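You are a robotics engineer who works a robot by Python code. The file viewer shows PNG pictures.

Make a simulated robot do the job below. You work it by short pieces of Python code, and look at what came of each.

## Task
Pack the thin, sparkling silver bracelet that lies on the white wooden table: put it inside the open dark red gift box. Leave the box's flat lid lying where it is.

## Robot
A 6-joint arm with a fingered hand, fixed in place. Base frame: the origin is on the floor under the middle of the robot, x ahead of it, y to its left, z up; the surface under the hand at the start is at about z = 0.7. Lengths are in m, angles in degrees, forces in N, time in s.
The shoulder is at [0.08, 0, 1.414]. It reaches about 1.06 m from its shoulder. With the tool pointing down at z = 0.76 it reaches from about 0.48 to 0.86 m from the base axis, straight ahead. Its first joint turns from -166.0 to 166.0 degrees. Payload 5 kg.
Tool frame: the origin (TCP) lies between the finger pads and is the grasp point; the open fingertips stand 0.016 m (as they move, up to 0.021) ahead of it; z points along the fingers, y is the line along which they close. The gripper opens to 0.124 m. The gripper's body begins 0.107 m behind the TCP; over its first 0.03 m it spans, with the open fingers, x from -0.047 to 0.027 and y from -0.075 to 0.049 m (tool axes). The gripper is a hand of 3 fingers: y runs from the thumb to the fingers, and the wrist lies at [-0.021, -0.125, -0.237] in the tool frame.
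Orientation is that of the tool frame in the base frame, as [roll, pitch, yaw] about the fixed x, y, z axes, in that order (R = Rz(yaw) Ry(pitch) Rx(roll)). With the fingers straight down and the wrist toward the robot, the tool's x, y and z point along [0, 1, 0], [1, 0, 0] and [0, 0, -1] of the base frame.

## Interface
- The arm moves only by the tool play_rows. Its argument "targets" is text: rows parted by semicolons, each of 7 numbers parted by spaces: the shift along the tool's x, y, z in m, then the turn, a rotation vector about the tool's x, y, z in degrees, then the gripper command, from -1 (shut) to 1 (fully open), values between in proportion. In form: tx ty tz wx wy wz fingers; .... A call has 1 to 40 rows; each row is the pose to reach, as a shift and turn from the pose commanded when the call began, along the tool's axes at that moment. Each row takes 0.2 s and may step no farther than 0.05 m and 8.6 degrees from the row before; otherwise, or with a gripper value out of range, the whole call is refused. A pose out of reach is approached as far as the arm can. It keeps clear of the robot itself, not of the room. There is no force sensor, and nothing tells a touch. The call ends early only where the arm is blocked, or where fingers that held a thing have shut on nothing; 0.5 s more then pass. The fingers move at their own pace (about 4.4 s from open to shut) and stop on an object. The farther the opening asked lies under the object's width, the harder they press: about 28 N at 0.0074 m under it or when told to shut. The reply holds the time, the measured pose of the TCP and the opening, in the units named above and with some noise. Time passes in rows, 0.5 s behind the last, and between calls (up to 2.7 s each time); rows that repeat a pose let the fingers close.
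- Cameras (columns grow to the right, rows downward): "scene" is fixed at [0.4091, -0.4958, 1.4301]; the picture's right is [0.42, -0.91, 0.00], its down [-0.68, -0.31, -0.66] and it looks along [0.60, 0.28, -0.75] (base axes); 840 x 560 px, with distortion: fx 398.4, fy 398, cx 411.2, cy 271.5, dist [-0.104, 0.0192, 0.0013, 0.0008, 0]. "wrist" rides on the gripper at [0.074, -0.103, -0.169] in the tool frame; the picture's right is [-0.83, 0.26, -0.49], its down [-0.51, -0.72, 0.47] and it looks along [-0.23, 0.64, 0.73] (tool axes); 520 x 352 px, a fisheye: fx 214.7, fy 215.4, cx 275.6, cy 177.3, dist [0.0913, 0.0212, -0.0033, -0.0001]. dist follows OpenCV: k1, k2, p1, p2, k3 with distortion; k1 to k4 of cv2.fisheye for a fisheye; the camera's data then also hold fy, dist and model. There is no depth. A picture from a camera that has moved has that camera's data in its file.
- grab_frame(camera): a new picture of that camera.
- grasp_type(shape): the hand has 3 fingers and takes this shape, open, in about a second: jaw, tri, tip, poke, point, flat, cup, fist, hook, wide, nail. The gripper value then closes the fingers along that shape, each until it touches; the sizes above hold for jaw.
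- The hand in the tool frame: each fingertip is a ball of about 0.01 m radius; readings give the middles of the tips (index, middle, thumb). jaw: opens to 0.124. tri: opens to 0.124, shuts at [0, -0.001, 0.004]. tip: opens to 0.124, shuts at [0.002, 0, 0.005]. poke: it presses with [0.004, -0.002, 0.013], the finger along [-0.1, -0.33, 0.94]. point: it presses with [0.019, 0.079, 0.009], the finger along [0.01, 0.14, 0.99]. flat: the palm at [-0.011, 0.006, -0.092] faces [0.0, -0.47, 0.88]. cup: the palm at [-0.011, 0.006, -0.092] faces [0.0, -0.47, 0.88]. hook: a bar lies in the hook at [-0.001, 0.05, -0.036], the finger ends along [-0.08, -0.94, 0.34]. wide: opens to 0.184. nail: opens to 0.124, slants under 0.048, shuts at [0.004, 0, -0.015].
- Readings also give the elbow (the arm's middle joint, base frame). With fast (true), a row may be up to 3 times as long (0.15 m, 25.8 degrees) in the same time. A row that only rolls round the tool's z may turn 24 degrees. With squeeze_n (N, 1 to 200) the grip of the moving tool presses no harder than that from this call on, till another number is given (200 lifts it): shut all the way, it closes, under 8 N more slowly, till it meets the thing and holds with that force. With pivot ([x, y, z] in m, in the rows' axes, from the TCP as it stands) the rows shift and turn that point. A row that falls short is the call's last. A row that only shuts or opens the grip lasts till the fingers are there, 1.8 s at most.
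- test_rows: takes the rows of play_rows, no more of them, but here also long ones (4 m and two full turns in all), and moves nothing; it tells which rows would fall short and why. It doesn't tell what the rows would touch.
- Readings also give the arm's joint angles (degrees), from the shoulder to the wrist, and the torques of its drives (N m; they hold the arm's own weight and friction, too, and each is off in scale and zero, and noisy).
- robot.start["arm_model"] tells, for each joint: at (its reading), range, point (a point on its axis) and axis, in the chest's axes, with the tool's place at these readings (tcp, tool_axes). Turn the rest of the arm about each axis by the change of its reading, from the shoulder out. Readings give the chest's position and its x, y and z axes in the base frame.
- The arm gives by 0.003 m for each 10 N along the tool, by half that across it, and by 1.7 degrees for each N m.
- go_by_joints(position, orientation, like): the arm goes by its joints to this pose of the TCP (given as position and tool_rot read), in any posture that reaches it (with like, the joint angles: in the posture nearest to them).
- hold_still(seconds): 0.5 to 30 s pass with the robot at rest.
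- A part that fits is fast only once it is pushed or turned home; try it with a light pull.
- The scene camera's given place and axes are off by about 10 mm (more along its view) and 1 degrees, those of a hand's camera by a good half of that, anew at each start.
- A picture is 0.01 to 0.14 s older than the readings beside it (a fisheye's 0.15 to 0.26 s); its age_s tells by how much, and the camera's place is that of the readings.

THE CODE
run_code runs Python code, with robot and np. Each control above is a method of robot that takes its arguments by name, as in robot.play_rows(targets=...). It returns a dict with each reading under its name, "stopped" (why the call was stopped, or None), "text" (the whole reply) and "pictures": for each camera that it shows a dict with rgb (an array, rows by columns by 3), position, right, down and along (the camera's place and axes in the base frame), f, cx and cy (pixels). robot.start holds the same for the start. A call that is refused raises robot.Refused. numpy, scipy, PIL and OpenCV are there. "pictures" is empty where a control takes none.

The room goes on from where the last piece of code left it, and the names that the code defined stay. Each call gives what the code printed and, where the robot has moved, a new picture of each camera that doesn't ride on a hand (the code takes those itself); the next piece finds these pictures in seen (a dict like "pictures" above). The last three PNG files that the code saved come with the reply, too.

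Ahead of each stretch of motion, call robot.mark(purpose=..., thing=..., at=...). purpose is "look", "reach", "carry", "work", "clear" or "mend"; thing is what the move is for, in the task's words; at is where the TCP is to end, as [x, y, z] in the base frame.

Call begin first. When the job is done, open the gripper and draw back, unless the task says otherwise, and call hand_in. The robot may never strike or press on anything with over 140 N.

Request:
begin()

```text
The code runs in /workdir/runs/start0.
time_s: 0.0
position: [0.5866, 0.1224, 0.9816]
tool_rot: [180.0, 0.0, 90.0]
opening: 0.1235
shape: jaw
fingertips: [[0.0089, 0.0708, 0.0046], [-0.0162, 0.0716, 0.0045], [0.0005, -0.0724, 0.0028]]
joint angles: [-14.8, 7.3, 0.0, 124.0, -8.9, -95.2, 11.1]
joint torques: [1.29, 20.34, 1.05, 9.54, -0.31, 1.88, -0.01]
elbow: [0.168, 0.0259, 1.0081]
chest position: [-0.0004, 0.0005, 1.4138]
chest axes: [[1.0, -0.0002, 0.0], [0.0002, 1.0, 0.0], [0.0, 0.0, 1.0]]
at 0 s; pictures: scene
```

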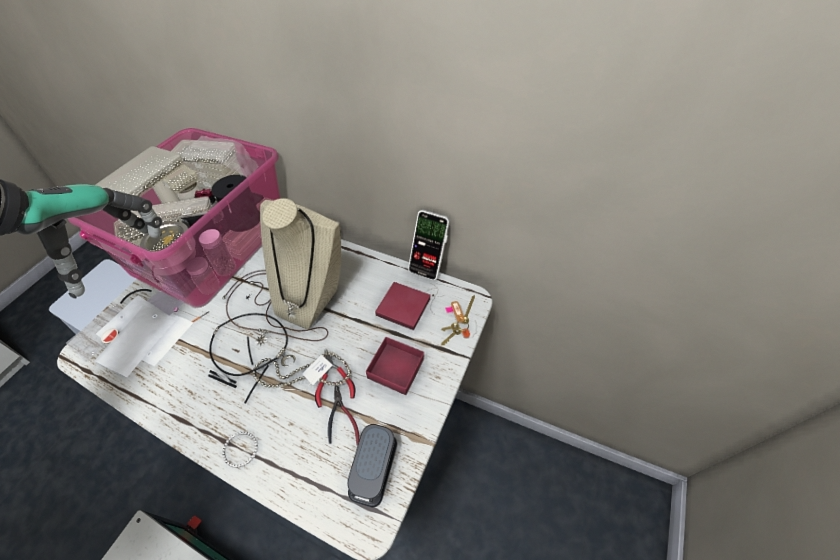

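```python
import numpy as np, cv2
from PIL import Image
print(robot.start.keys())
print(robot.start['arm_model'])
s=robot.grab_frame(camera='scene'); w=robot.grab_frame(camera='wrist')
S=s['pictures']['scene']; W=w['pictures']['wrist']
for P in (S,W): print({k:v for k,v in P.items() if k!='rgb'})
def crop(P,box,k,name):
    im=Image.fromarray(P['rgb']).crop(box); im=im.resize((im.width*k,im.height*k),Image.BICUBIC); im.save(name)
crop(S,(180,260,500,520),4,'a.png')
crop(S,(205,415,275,485),12,'b.png')
crop(W,(0,0,520,352),2,'c.png')
```

```text
dict_keys(['stopped', 'text', 'time_s', 'position', 'tool_rot', 'opening', 'shape', 'fingertips', 'joint angles', 'joint torques', 'elbow', 'chest position', 'chest axes', 'pictures', 'arm_model'])
{'at': [-14.76, 7.34, 0.0, 123.97, -8.86, -95.16, 11.09], 'range': [[-164.0, 164.0], [-66.0, 124.0], [0.0, 0.0], [2.0, 147.0], [-164.0, 164.0], [-115.0, 55.0], [-172.0, 172.0]], 'point': [[0.08, 0.0, 0.1069], [0.08, 0.0, 0.0002], [0.0954, 0.004, -0.1233], [0.1692, 0.0235, -0.4063], [0.2801, 0.0527, -0.3584], [0.4619, 0.1006, -0.1932], [0.504, 0.1006, -0.2491]], 'axis': [[0.0, 0.0, -1.0], [0.2547, -0.967, 0.0], [0.0, 0.0, 0.0], [0.2547, -0.967, 0.0], [0.7264, 0.1913, 0.6601], [0.1533, -0.9814, 0.1157], [0.6019, -0.0001, -0.7986]], 'slides': [False, False, False, False, False, False, False], 'tcp': [0.5867, 0.1219, -0.4307], 'tool_axes': [[0.0002, 1.0, 0.0], [1.0, -0.0002, 0.0001], [0.0001, 0.0, -1.0]]}
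{'position': array([ 0.4091, -0.4958,  1.4301]), 'right': array([ 0.4201, -0.9075,  0.    ]), 'down': array([-0.6781, -0.3139, -0.6645]), 'along': array([ 0.603 ,  0.2792, -0.7473]), 'f': 398.4, 'cx': 411.2, 'cy': 271.5, 'fy': 398.0, 'dist': array([-0.104 ,  0.0192,  0.0013,  0.0008,  0.    ]), 'model': 'radial', 'age_s': 0.091}
{'position': array([0.484 , 0.1963, 1.1517]), 'right': array([ 0.2615, -0.8301,  0.4925]), 'down': array([-0.7216, -0.507 , -0.4714]), 'along': array([ 0.641 , -0.2321, -0.7316]), 'f': 214.7, 'cx': 275.6, 'cy': 177.3, 'fy': 215.4, 'dist': array([ 0.0913,  0.0212, -0.0033, -0.0001]), 'model': 'fisheye', 'age_s': 0.228}
at 0 s; pictures: a.png, b.png, c.png
```

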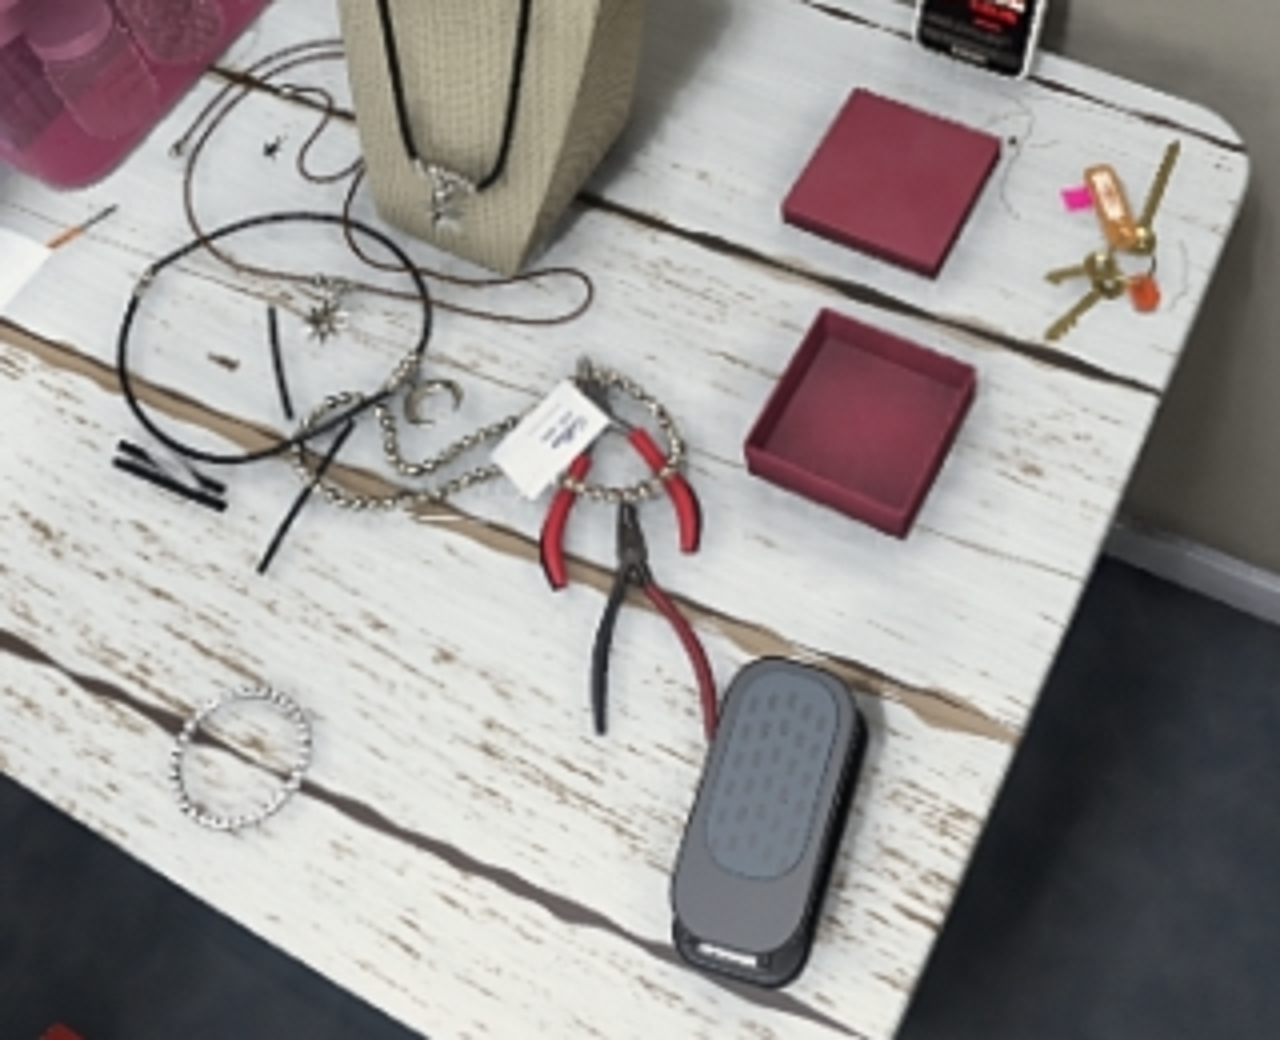

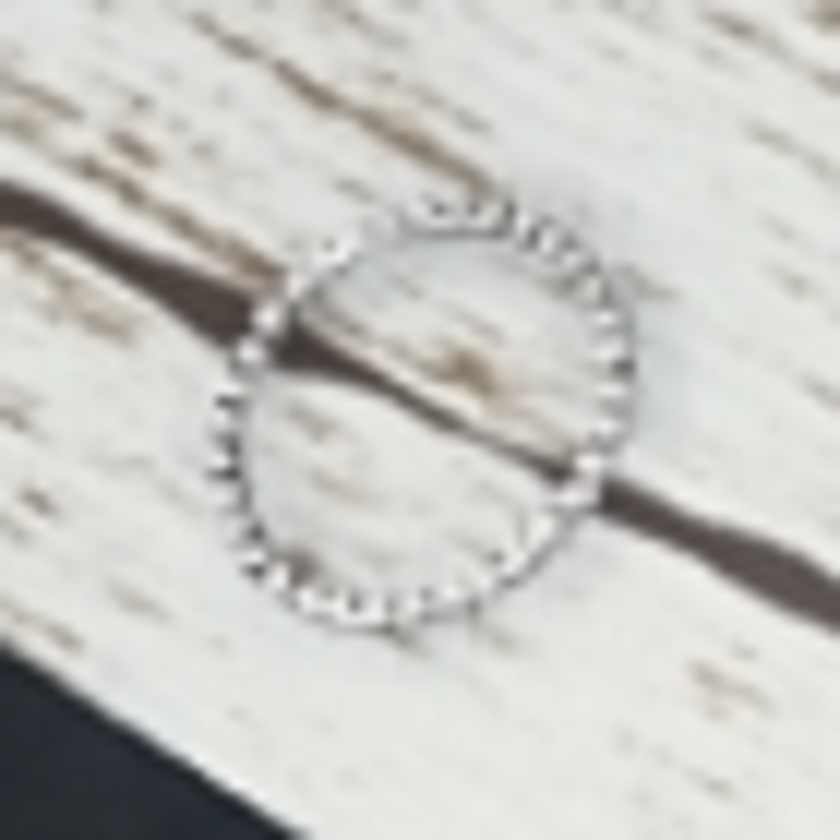

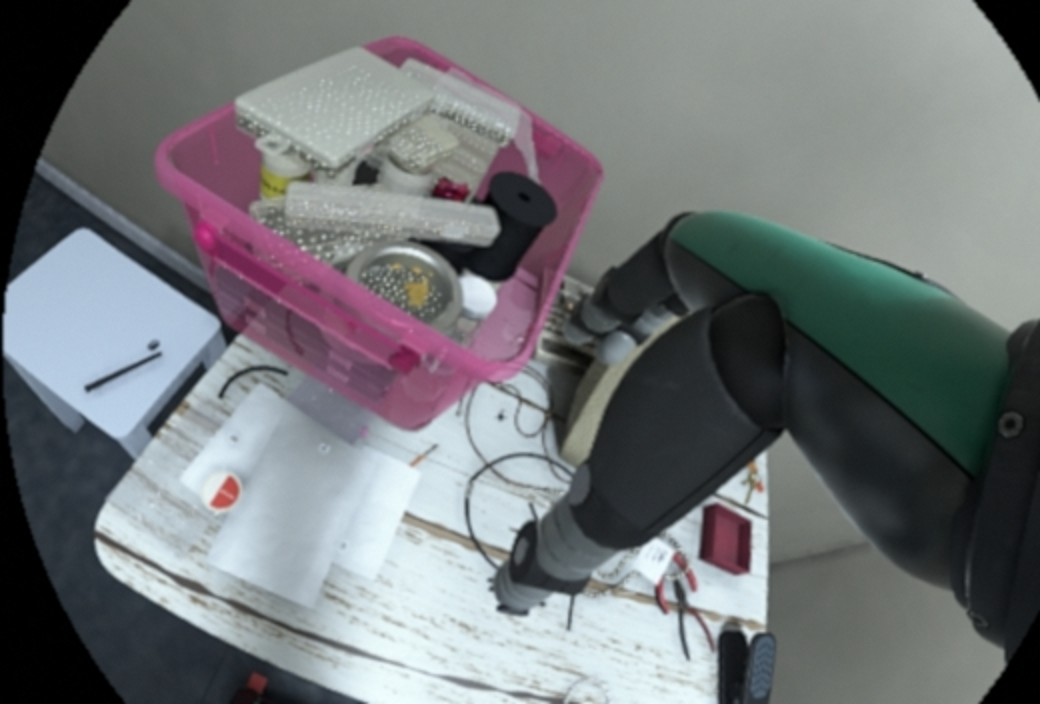

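```python
from scipy.spatial.transform import Rotation as Rot
def Kof(P): return np.array([[P['f'],0,P['cx']],[0,P['fy'],P['cy']],[0,0,1.]])
def Rof(P): return np.array([P['right'],P['down'],P['along']]).T
def ray(P,uv):
    p=np.array(uv,float).reshape(-1,1,2)
    if P['model']=='fisheye': n=cv2.fisheye.undistortPoints(p,Kof(P),np.array(P['dist']))
    else: n=cv2.undistortPointsIter(p,Kof(P),np.array(P['dist']),None,None,(3,100,1e-9))
    n=n.reshape(-1,2); d=np.c_[n,np.ones(len(n))]@Rof(P).T
    d/=np.linalg.norm(d,axis=1)[:,None]
    return d if np.ndim(uv)>1 else d[0]
def onz(P,uv,z):
    d=ray(P,uv); o=np.array(P['position'])
    return o+d*((z-o[2])/d[...,2])[...,None]
def proj(P,X):
    X=np.array(X,float).reshape(-1,3); c=(X-P['position'])@Rof(P)
    if P['model']=='fisheye': u,_=cv2.fisheye.projectPoints(c.reshape(-1,1,3),np.zeros(3),np.zeros(3),Kof(P),np.array(P['dist']))
    else: u,_=cv2.projectPoints(c,np.zeros(3),np.zeros(3),Kof(P),np.array(P['dist']))
    return u.reshape(-1,2)
def tri(obs):
    A=np.zeros((3,3));b=np.zeros(3)
    for P,uv in obs:
        d=ray(P,uv);M=np.eye(3)-np.outer(d,d);A+=M;b+=M@P['position']
    X=np.linalg.solve(A,b)
    return X,[np.linalg.norm(np.cross(X-P['position'],ray(P,uv))) for P,uv in obs]
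np.set_printoptions(precision=4,suppress=True)
crop(S,(40,250,300,490),5,'a.png')
crop(W,(40,160,240,352),6,'b.png')
crop(W,(220,160,420,352),6,'c.png')
```

```text
at 0 s; pictures: a.png, b.png, c.png
```

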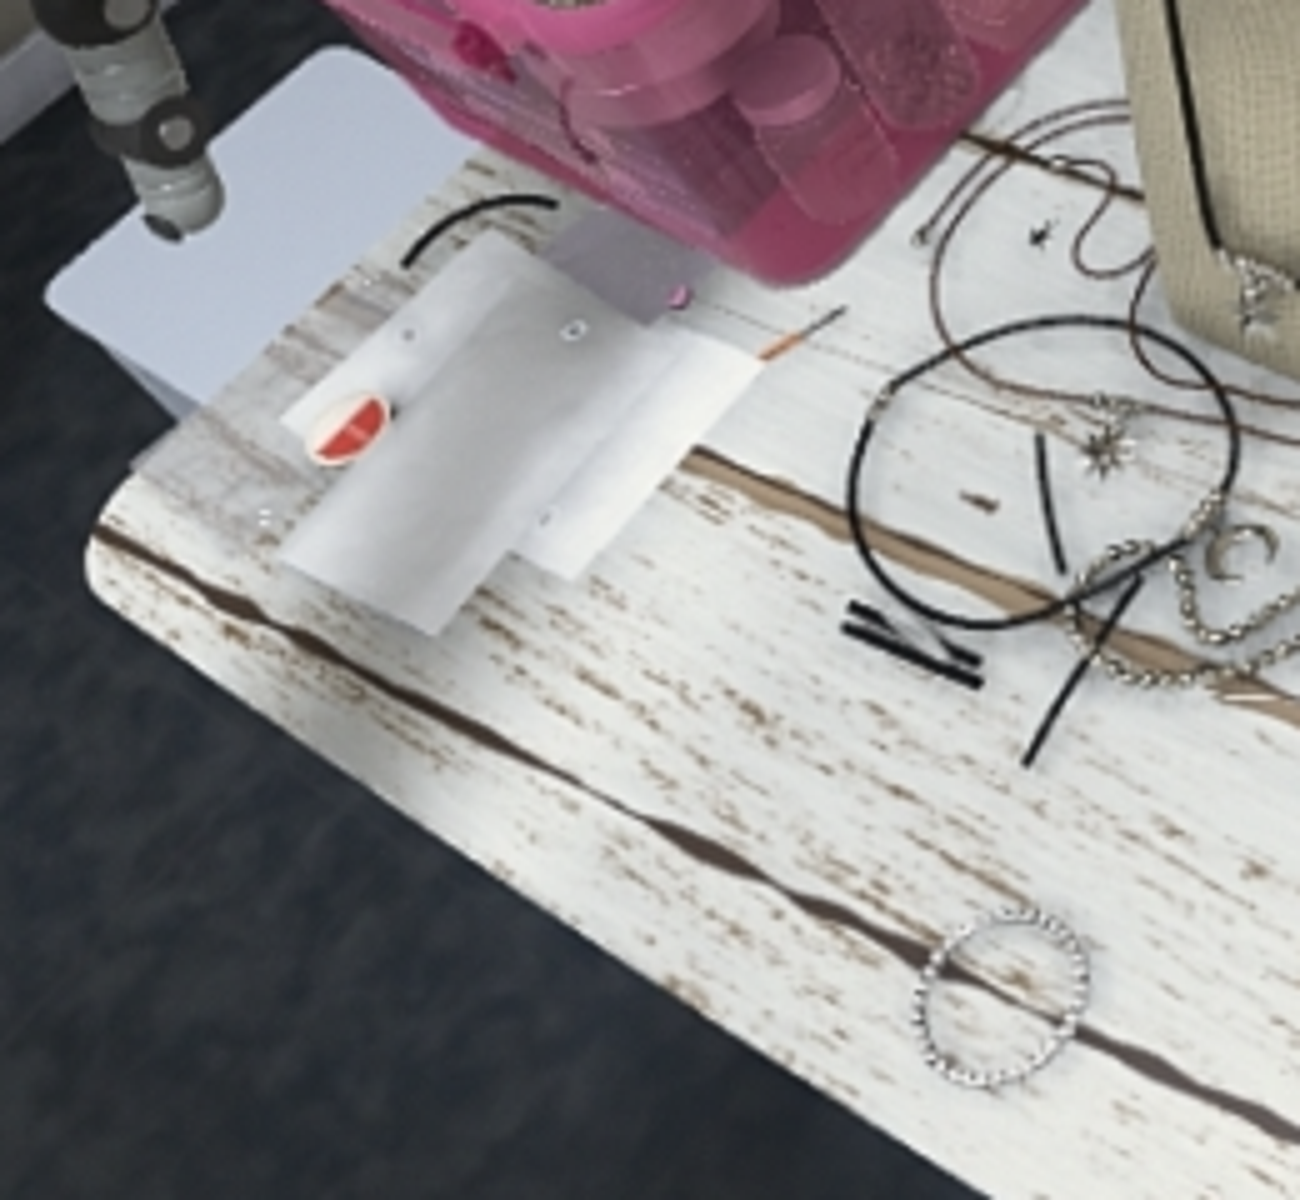

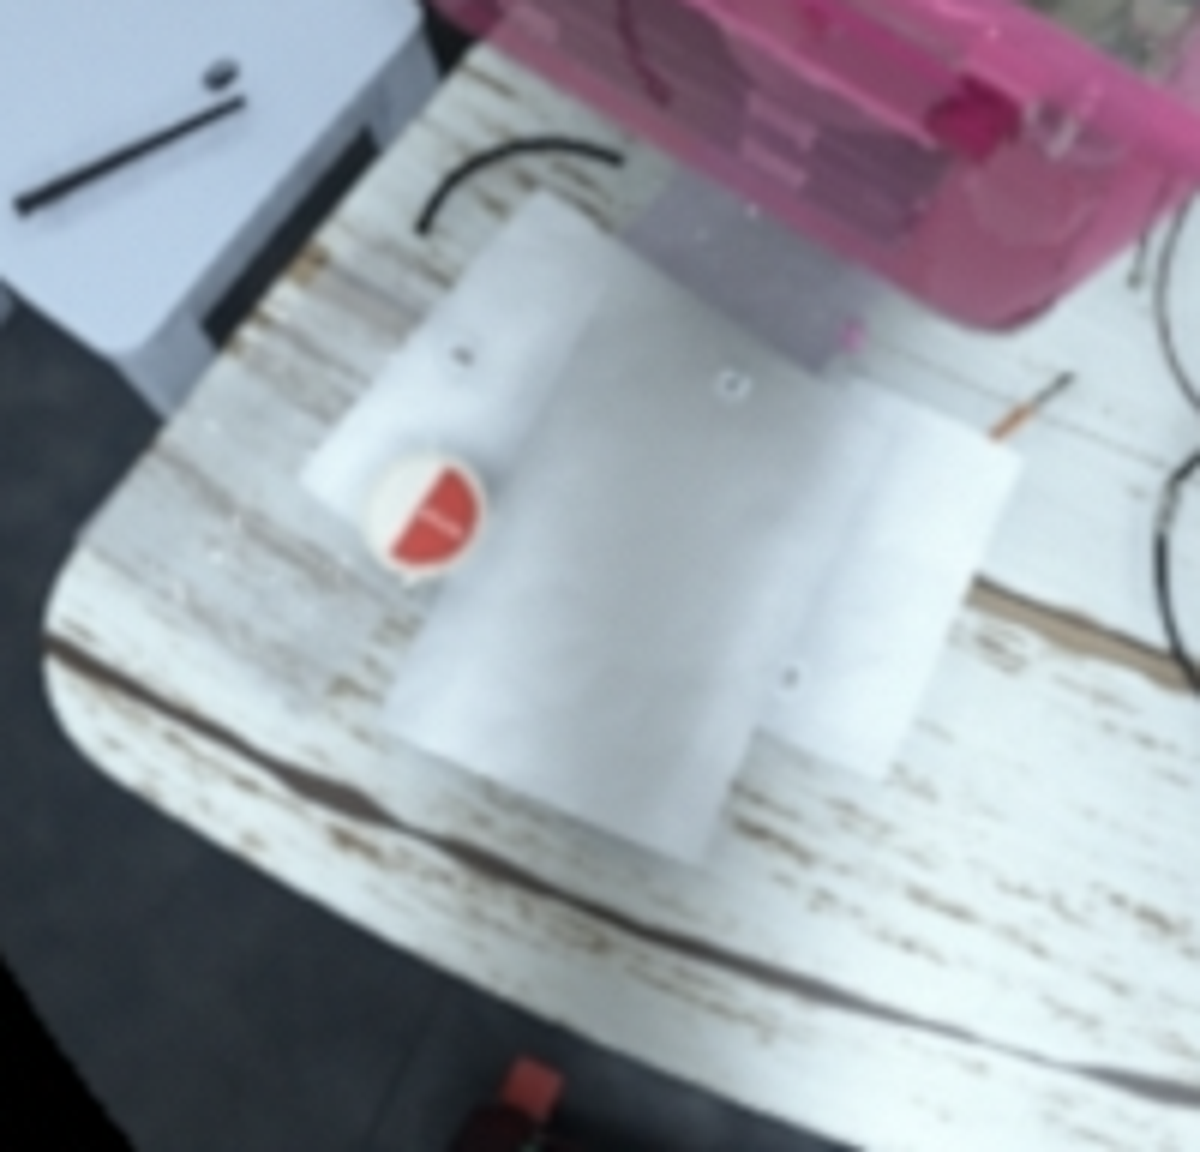

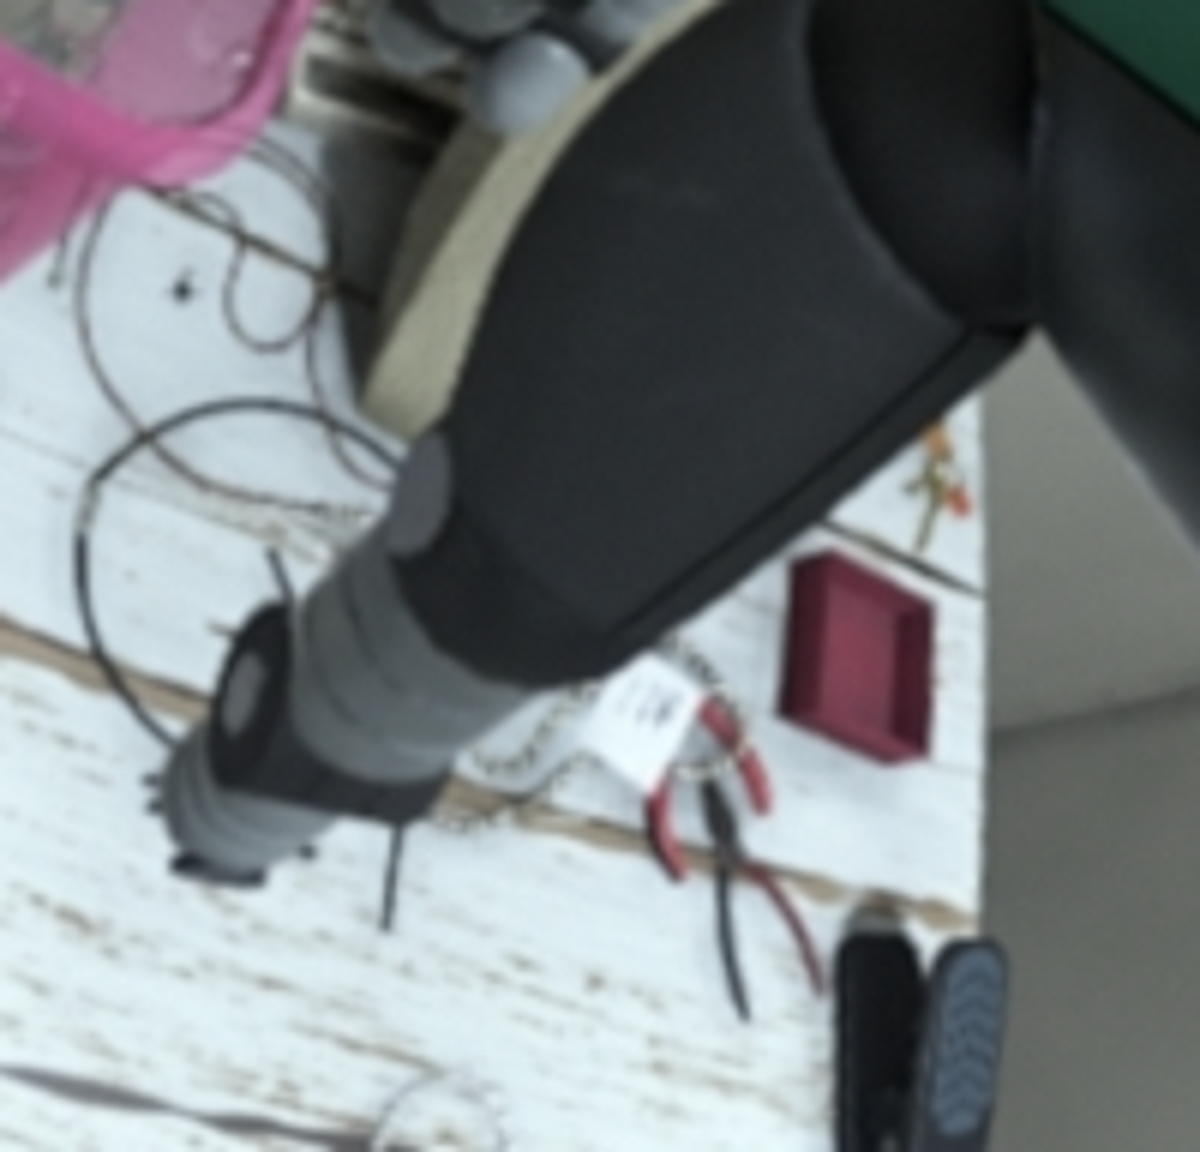

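```python
def c2(box,k): return lambda x,y:(box[0]+x/k-.5,box[1]+y/k-.5)
sa=c2((40,250),5); wb=c2((40,160),6); wc=c2((220,160),6); s4=c2((180,260),4)
F={'cordL':(sa(405,265),wb(421,233)),'cordR':(sa(557,204),wb(623,159)),'ring':(sa(573,330),wb(733,385)),
'dot1':(sa(408,334),wb(462,355)),'dot2':(sa(546,518),wb(790,679)),'bead':(sa(679,297),wb(852,336)),
'pin':(sa(845,310),wb(1073,374)),'charm':(sa(1041,235),wc(182,291)),'cord2':(sa(1026,766),wc(386,930)),
'cord3':(sa(1039,434),wc(271,549)),'plier':(s4(601,732),wc(745,1020)),'crack':(sa(95,530),wb(48,642)),'key':(s4(1146,293),wc(958,500)),
'crack2':(s4(1160,390),wc(980,592))}
for k,(a,b) in F.items():
    X,e=tri([(S,a),(W,b)]); print(k,X,np.array(e))
sb=c2((205,415),12)
pts=[sb(*p) for p in [(470,212),(560,245),(612,330),(608,430),(545,530),(450,595),(360,610),(270,575),(230,470),(250,350),(330,250)]]
for z in (0.70,0.72):
    Q=onz(S,pts,z); A=np.c_[2*Q[:,:2],np.ones(len(Q))]; c=np.linalg.lstsq(A,(Q[:,:2]**2).sum(1),rcond=None)[0]
    print(z,c[:2],np.sqrt(c[2]+c[:2]@c[:2]),np.linalg.norm(Q[:,:2]-c[:2],axis=1))
    print(onz(S,[s4(824,309),s4(976,368),s4(905,513),s4(745,446)],z+.03))
```

```text
cordL [0.6042 0.3613 0.7105] [0.0043 0.0043]
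cordR [0.6656 0.3229 0.7073] [0.0046 0.0046]
ring [0.6132 0.2457 0.7161] [0.0044 0.0044]
dot1 [0.5774 0.3256 0.7103] [0.004 0.004]
dot2 [0.5391 0.1845 0.7103] [0.0038 0.0038]
bead [0.6517 0.2208 0.7082] [0.0046 0.0046]
pin [0.6818 0.1444 0.7048] [0.0051 0.0051]
charm [0.7556 0.0893 0.703 ] [0.0064 0.0064]
cord2 [ 0.5493 -0.0738  0.7017] [0.0035 0.0035]
cord3 [0.6698 0.0179 0.7042] [0.0047 0.0047]
plier [ 0.557  -0.2636  0.7016] [0.0042 0.0042]
crack [0.4392 0.3816 0.7043] [0.0028 0.0028]
key [ 0.8799 -0.4063  0.6995] [0.0063 0.0063]
crack2 [ 0.8295 -0.4325  0.6958] [0.0059 0.0059]
0.7 [ 0.4792 -0.1206] 0.029896672702456925 [0.0297 0.0297 0.0298 0.0301 0.0296 0.0298 0.0302 0.0305 0.0289 0.0297
 0.0307]
[[ 0.7886 -0.2618  0.73  ]
 [ 0.7898 -0.3466  0.73  ]
 [ 0.7043 -0.3478  0.73  ]
 [ 0.703  -0.2627  0.73  ]]
0.72 [ 0.4772 -0.1309] 0.02907769796742554 [0.0289 0.0289 0.029  0.0293 0.0288 0.029  0.0293 0.0297 0.0281 0.0288
 0.0299]
[[ 0.7778 -0.2684  0.75  ]
 [ 0.7789 -0.3509  0.75  ]
 [ 0.6959 -0.352   0.75  ]
 [ 0.6946 -0.2694  0.75  ]]
at 0 s; pictures: none, as the robot has not moved
```

```python
print(w['text'])
def snap(cam,n=6):
    rs=[robot.grab_frame(camera=cam) for _ in range(n)]
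    Ps=[r['pictures'][cam] for r in rs]
    P=dict(Ps[-1]); P['rgb']=np.clip(np.mean([p['rgb'].astype(float) for p in Ps],0)+.5,0,255).astype(np.uint8)
    for k in ('position','right','down','along'): P[k]=np.mean([p[k] for p in Ps],0)
    P['rs']=[{k:v for k,v in r.items() if k!='pictures'} for r in rs]
    P['poss']=np.array([p['position'] for p in Ps])
    return P
W0=snap('wrist'); S0=snap('scene')
print(W0['poss']); print(W0['rs'][0])
R_def=np.array([[0,1,0],[1,0,0],[0,0,-1.]]).T
def Ryaw(a): return Rot.from_euler('z',a,degrees=True).as_matrix()@R_def
cur={'p':np.array([0.5867,0.1222,0.9828]),'R':R_def.copy(),'g':1.0}
def rows(L):
    out=[]
    for p,R,g in L:
        t=cur['R'].T@(np.array(p)-cur['p']); wv=Rot.from_matrix(cur['R'].T@R).as_rotvec(degrees=True)
        out.append(' '.join('%.5f'%v for v in [*t,*wv,g]))
    return '; '.join(out)
for yaw in (0,-20,-45):
    u=Ryaw(yaw)[:,1]
    for sgn in (1,-1):
        g=np.array([0.479,-0.122,0.70])+sgn*0.03*u
        b=np.array([0.746,-0.305,0.705])+sgn*0.025*Ryaw(-45)[:,1]
        r=robot.test_rows(targets=rows([(g+[0,0,.08],Ryaw(yaw),0),(g,Ryaw(yaw),0),(g+[0,0,.1],Ryaw(yaw),0),(b+[0,0,.1],Ryaw(-45),0),(b,Ryaw(-45),0)]))
        print(yaw,sgn,r['text'])
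crop(S0,(350,320,440,410),10,'a.png')
crop(S0,(0,160,200,320),6,'b.png')
```

```text
taken
[[0.484  0.1963 1.1517]
 [0.484  0.1963 1.1517]
 [0.484  0.1963 1.1517]
 [0.484  0.1963 1.1517]
 [0.484  0.1963 1.1517]
 [0.484  0.1963 1.1517]]
{'stopped': None, 'text': 'taken', 'taken': ''}
0 1 every row is in reach
fingertips at the last pose, as now bent (base frame): [[0.82, -0.367, 0.701], [0.803, -0.385, 0.7], [0.713, -0.272, 0.703]]
0 -1 every row is in reach
fingertips at the last pose, as now bent (base frame): [[0.785, -0.331, 0.701], [0.768, -0.35, 0.7], [0.677, -0.237, 0.703]]
-20 1 every row is in reach
fingertips at the last pose, as now bent (base frame): [[0.82, -0.367, 0.701], [0.803, -0.385, 0.7], [0.713, -0.272, 0.703]]
-20 -1 would fall short: row 1, 2, 3 (row 1: the arm would meet the robot's body; short by 0.069 m and 4.0 degrees; another posture of the arm reaches the last pose)
fingertips at the last pose, as now bent (base frame): [[0.785, -0.331, 0.701], [0.768, -0.35, 0.7], [0.677, -0.237, 0.703]]
-45 1 every row is in reach
fingertips at the last pose, as now bent (base frame): [[0.82, -0.367, 0.701], [0.803, -0.385, 0.7], [0.713, -0.272, 0.703]]
-45 -1 would fall short: row 1, 2, 3 (row 1: the arm would meet the robot's body; short by 0.009 m and 1.0 degrees; another posture of the arm reaches the last pose)
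fingertips at the last pose, as now bent (base frame): [[0.785, -0.331, 0.701], [0.768, -0.35, 0.7], [0.677, -0.237, 0.703]]
at 0 s; pictures: scene, a.png, b.png
```

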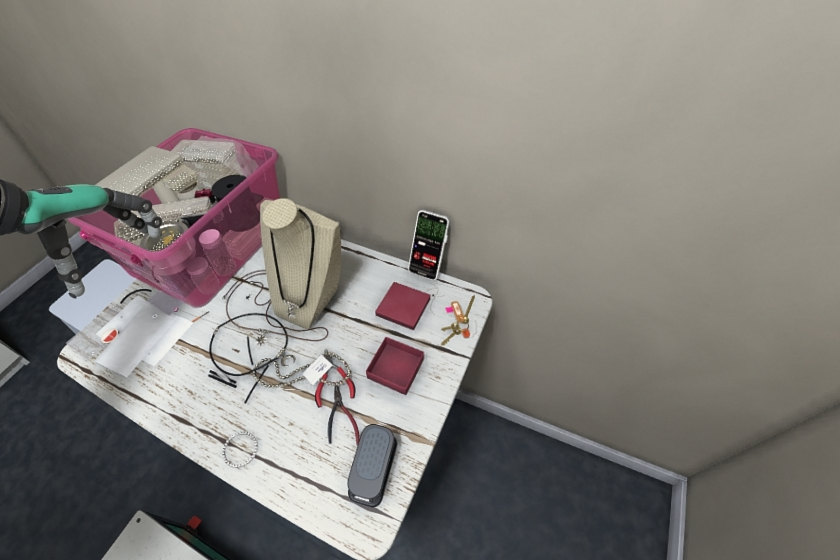

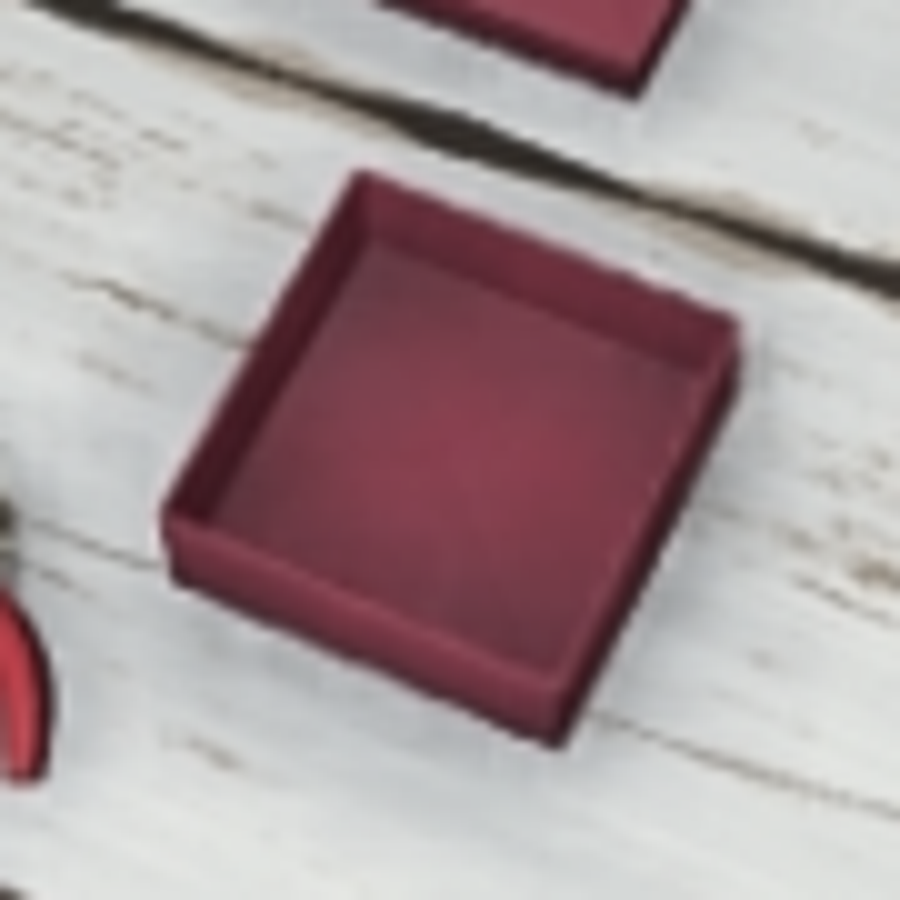

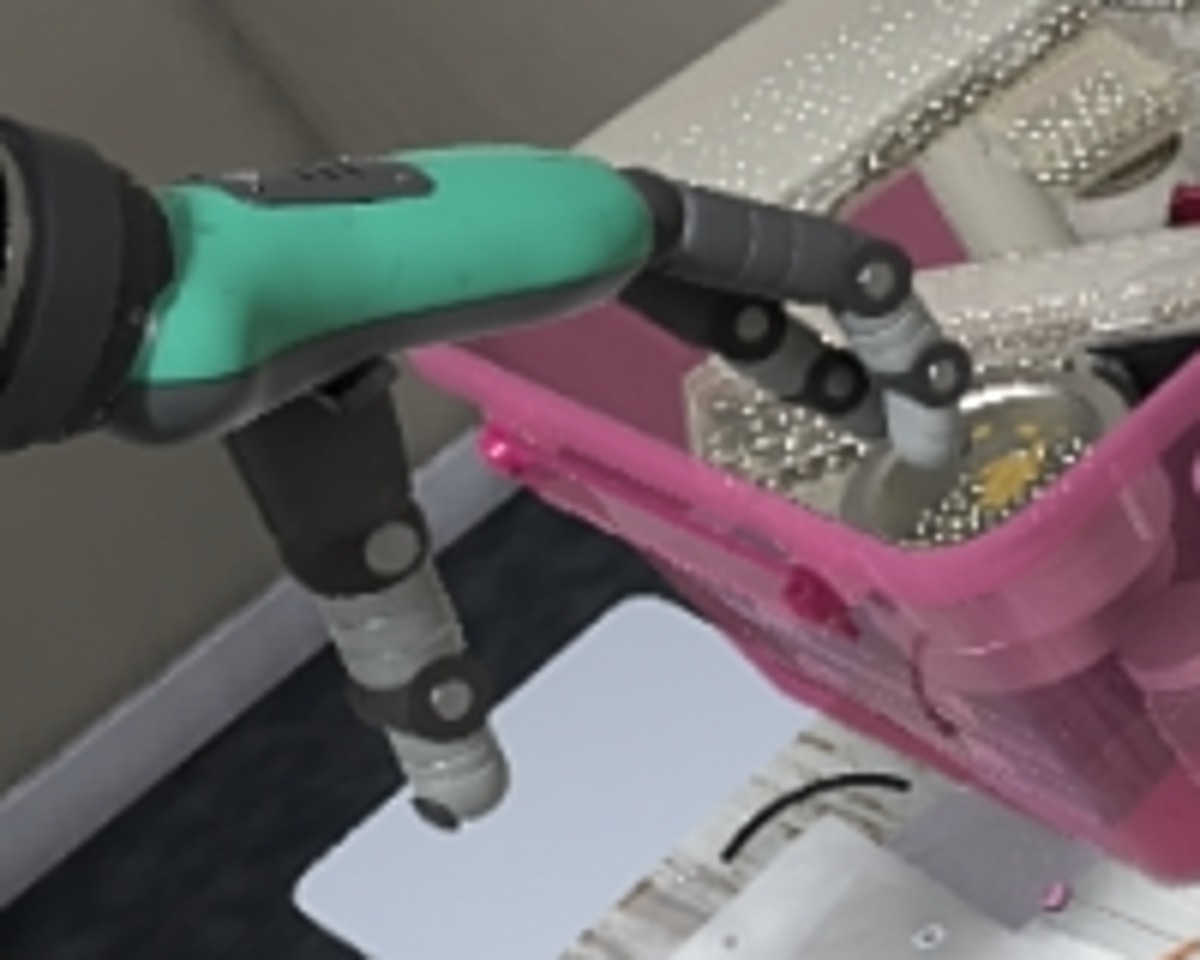

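```python
def gval(o): return float(np.clip(-1+2*o/0.124,-1,1))
log=[]
def play(L,**kw):
    r=robot.play_rows(targets=rows(L),**kw)
    cur['p']=np.array(L[-1][0],float);cur['R']=L[-1][1];cur['g']=L[-1][2]
    log.append((dict(cur),{k:v for k,v in r.items() if k!='pictures'}))
    print('cmd',cur['p']);print(r['text']); return r
def sm(t): return t*t*(3-2*t)
def line(p,R,g,n,gn=None):
    L=[];rv=Rot.from_matrix(cur['R'].T@R).as_rotvec(); gn=gn or n
    for i in range(1,n+1):
        s=sm(i/n); L.append((cur['p']+(np.array(p)-cur['p'])*s,cur['R']@Rot.from_rotvec(rv*s).as_matrix(),cur['g']+(g-cur['g'])*min(1,i/gn)))
    return L
Rg=Ryaw(-20)
pre=np.array([0.479,-0.122,0.765])+0.03*Rg[:,1]-0.004*Rg[:,0]
robot.mark(purpose='reach',thing='silver bracelet',at=[float(v) for v in pre])
r=robot.grasp_type(shape='nail'); print(r['text'])
r=play(line(pre,Rg,gval(0.018),19,17))
W1=snap('wrist'); S1=snap('scene')
crop(W1,(0,0,520,352),2,'a.png'); crop(S1,(120,340,320,500),6,'b.png'); crop(W1,(200,160,360,320),7,'c.png')
```

```text
time_s: 0.9
position: [0.5865, 0.1224, 0.9817]
tool_rot: [180.0, 0.0, 90.0]
opening: 0.119
shape: nail
fingertips: [[0.0003, 0.0662, 0.0042], [-0.0126, -0.0037, -0.051], [0.0005, -0.0724, 0.0028]]
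joint angles: [-14.8, 7.3, 0.0, 124.0, -8.9, -95.2, 11.1]
joint torques: [1.7, 20.23, 1.24, 9.6, -0.3, 1.83, -0.11]
elbow: [0.168, 0.0259, 1.0081]
chest position: [-0.0004, 0.0005, 1.4138]
chest axes: [[1.0, -0.0002, 0.0], [0.0002, 1.0, 0.0], [0.0, 0.0, 1.0]]
cmd [ 0.5058 -0.136   0.765 ]
time_s: 5.2
position: [0.5061, -0.1357, 0.7643]
tool_rot: [-180.0, -0.2, 70.1]
opening: 0.018
shape: nail
fingertips: [[0.0051, 0.017, -0.0145], [-0.0127, -0.0039, -0.0573], [0.0031, -0.0197, -0.0164]]
joint angles: [20.8, -12.1, 0.0, 108.6, 0.7, -59.5, -0.9]
joint torques: [1.28, 10.04, 0.52, 11.2, -0.1, 1.77, -0.02]
elbow: [0.0357, 0.018, 0.9992]
joints allow a turn about the tool's z of: [110.0, -120.0]
chest position: [-0.0004, 0.0005, 1.4138]
chest axes: [[1.0, -0.0002, 0.0], [0.0002, 1.0, 0.0], [0.0, 0.0, 1.0]]
at 5 s; pictures: scene, a.png, b.png, c.png
```

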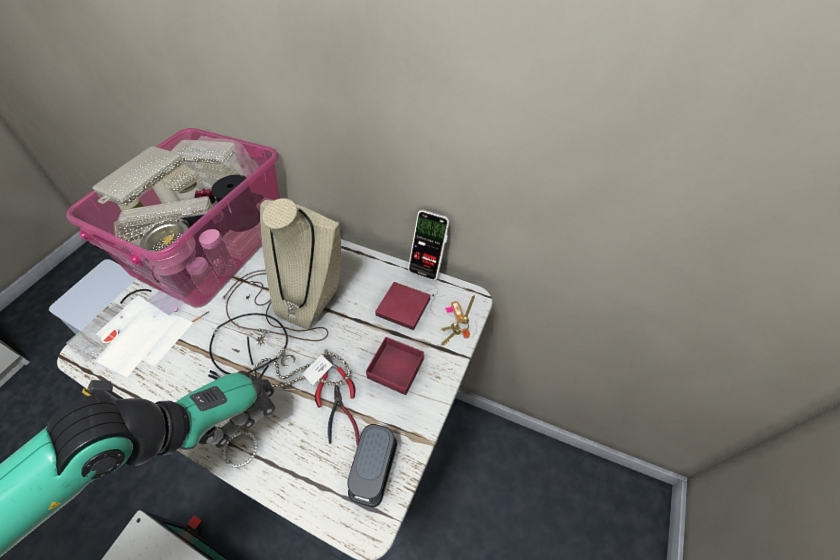

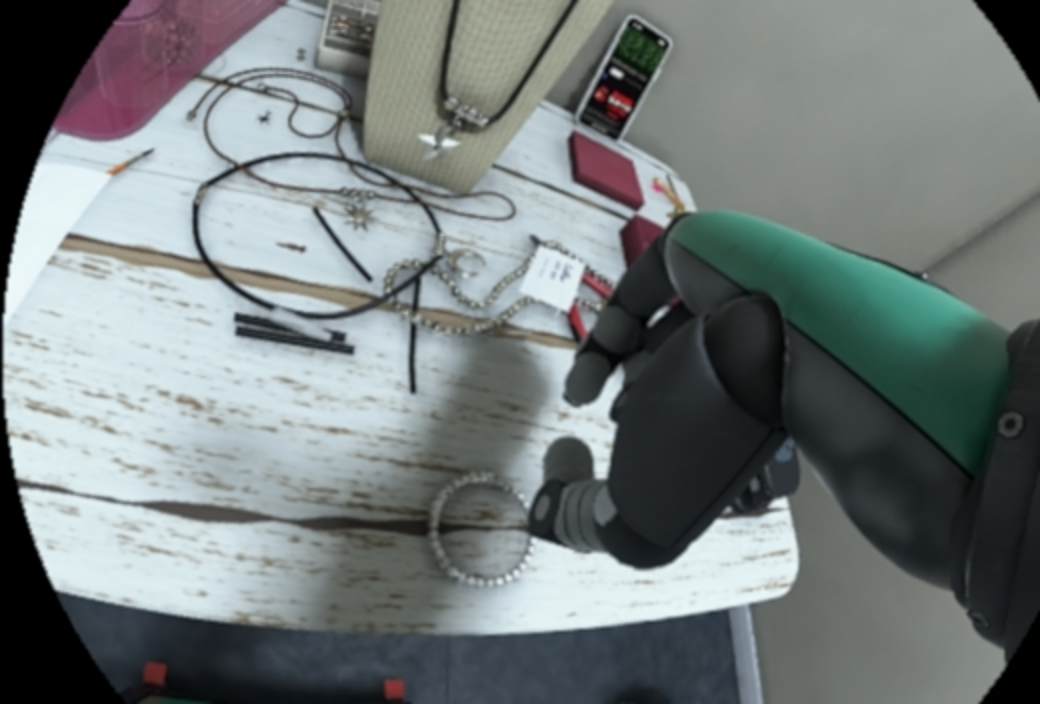

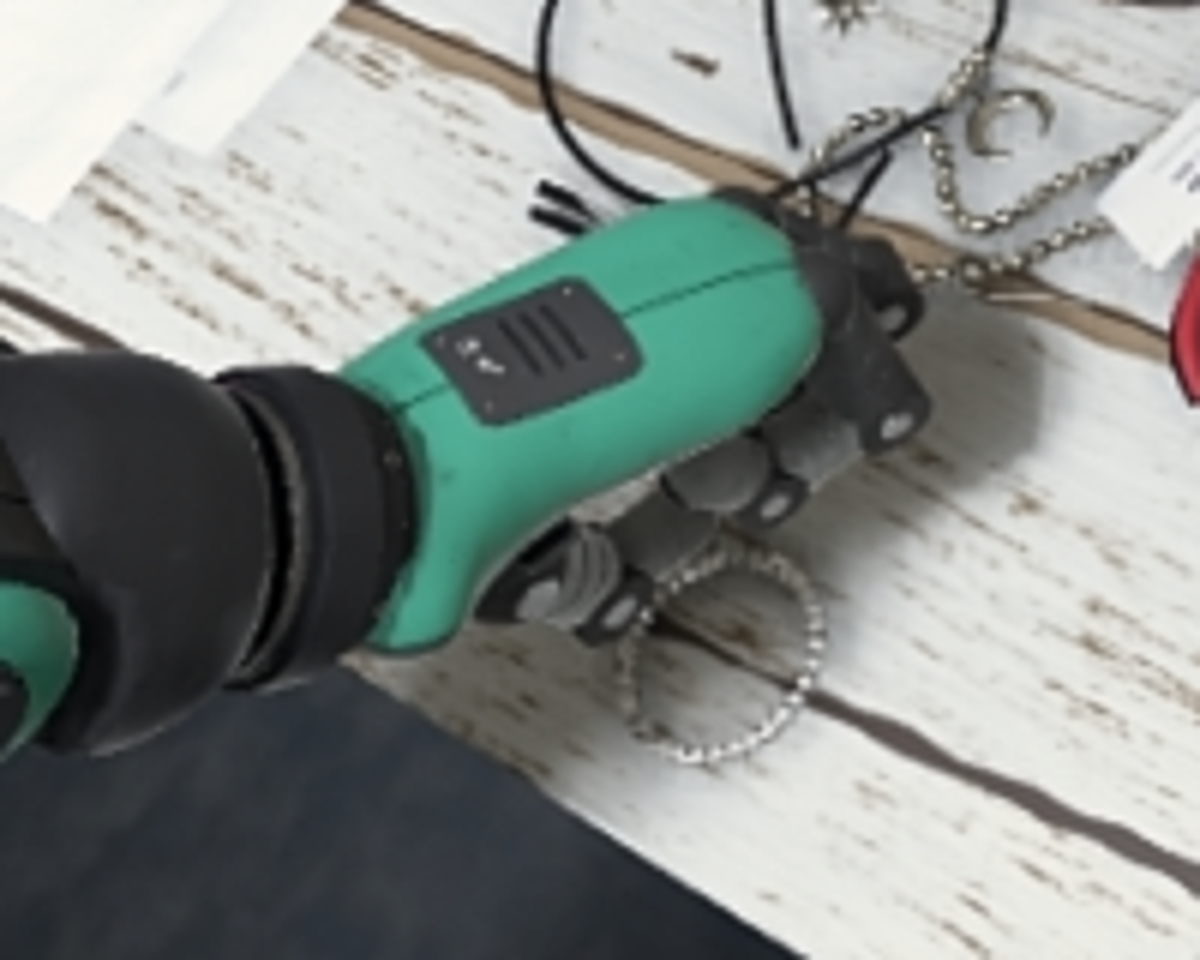

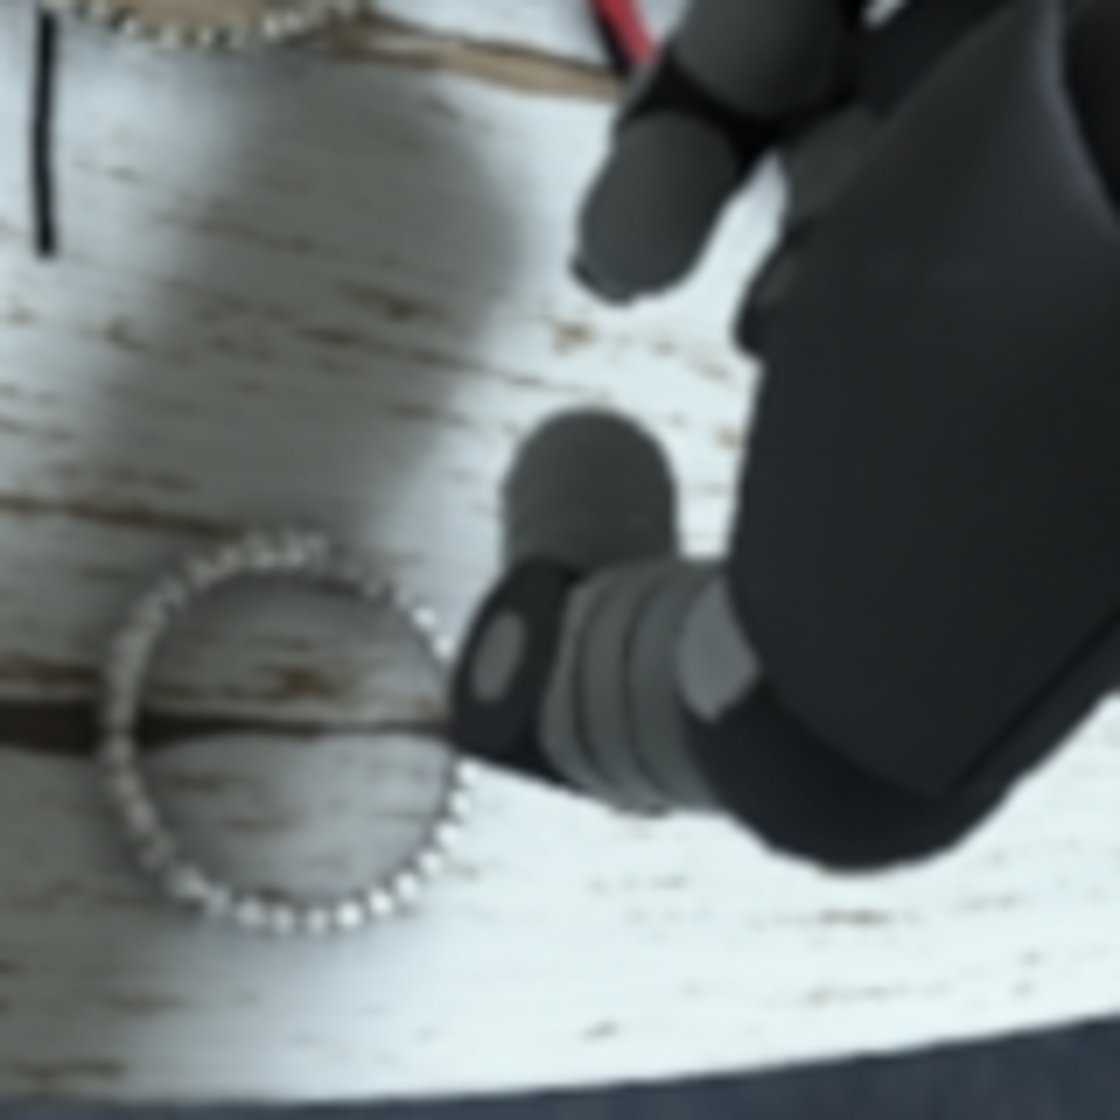

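```python
def rect(P,z,x0=0.40,x1=0.95,y0=-0.48,y1=0.42,res=0.001):
    xs=np.arange(x1,x0,-res); ys=np.arange(y1,y0,-res)
    X,Y=np.meshgrid(xs,ys,indexing='ij'); Q=np.c_[X.ravel(),Y.ravel(),np.full(X.size,z)]
    uv=fproj(P,Q).astype(np.float32).reshape(*X.shape,2)
    return cv2.remap(P['rgb'],uv[...,0],uv[...,1],cv2.INTER_CUBIC)
def fproj(P,X):
    c=(np.array(X,float).reshape(-1,3)-P['position'])@Rof(P); k=P['dist']
    if P['model']=='fisheye':
        r=np.hypot(c[:,0],c[:,1])+1e-12; t=np.arctan2(r,c[:,2]); td=t*(1+k[0]*t**2+k[1]*t**4+k[2]*t**6+k[3]*t**8)
        x=c[:,0]/r*td;y=c[:,1]/r*td
    else:
        a=c[:,0]/c[:,2];b=c[:,1]/c[:,2];r2=a*a+b*b;q=1+k[0]*r2+k[1]*r2**2+k[4]*r2**3
        x=a*q+2*k[2]*a*b+k[3]*(r2+2*a*a);y=b*q+k[2]*(r2+2*b*b)+2*k[3]*a*b
    return np.c_[P['f']*x+P['cx'],P['fy']*y+P['cy']]
for P,n in ((S0,'a'),(W0,'b'),(W1,'c')): Image.fromarray(rect(P,0.70)).save(n+'.png')
print({k:W1[k] for k in ('position','right','down','along')})
```

```text
{'position': array([ 0.434 , -0.0321,  0.9339]), 'right': array([-0.0391, -0.8711,  0.4896]), 'down': array([-0.8515, -0.2274, -0.4725]), 'along': array([ 0.5229, -0.4353, -0.7328])}
at 5 s; pictures: a.png, b.png, c.png
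```

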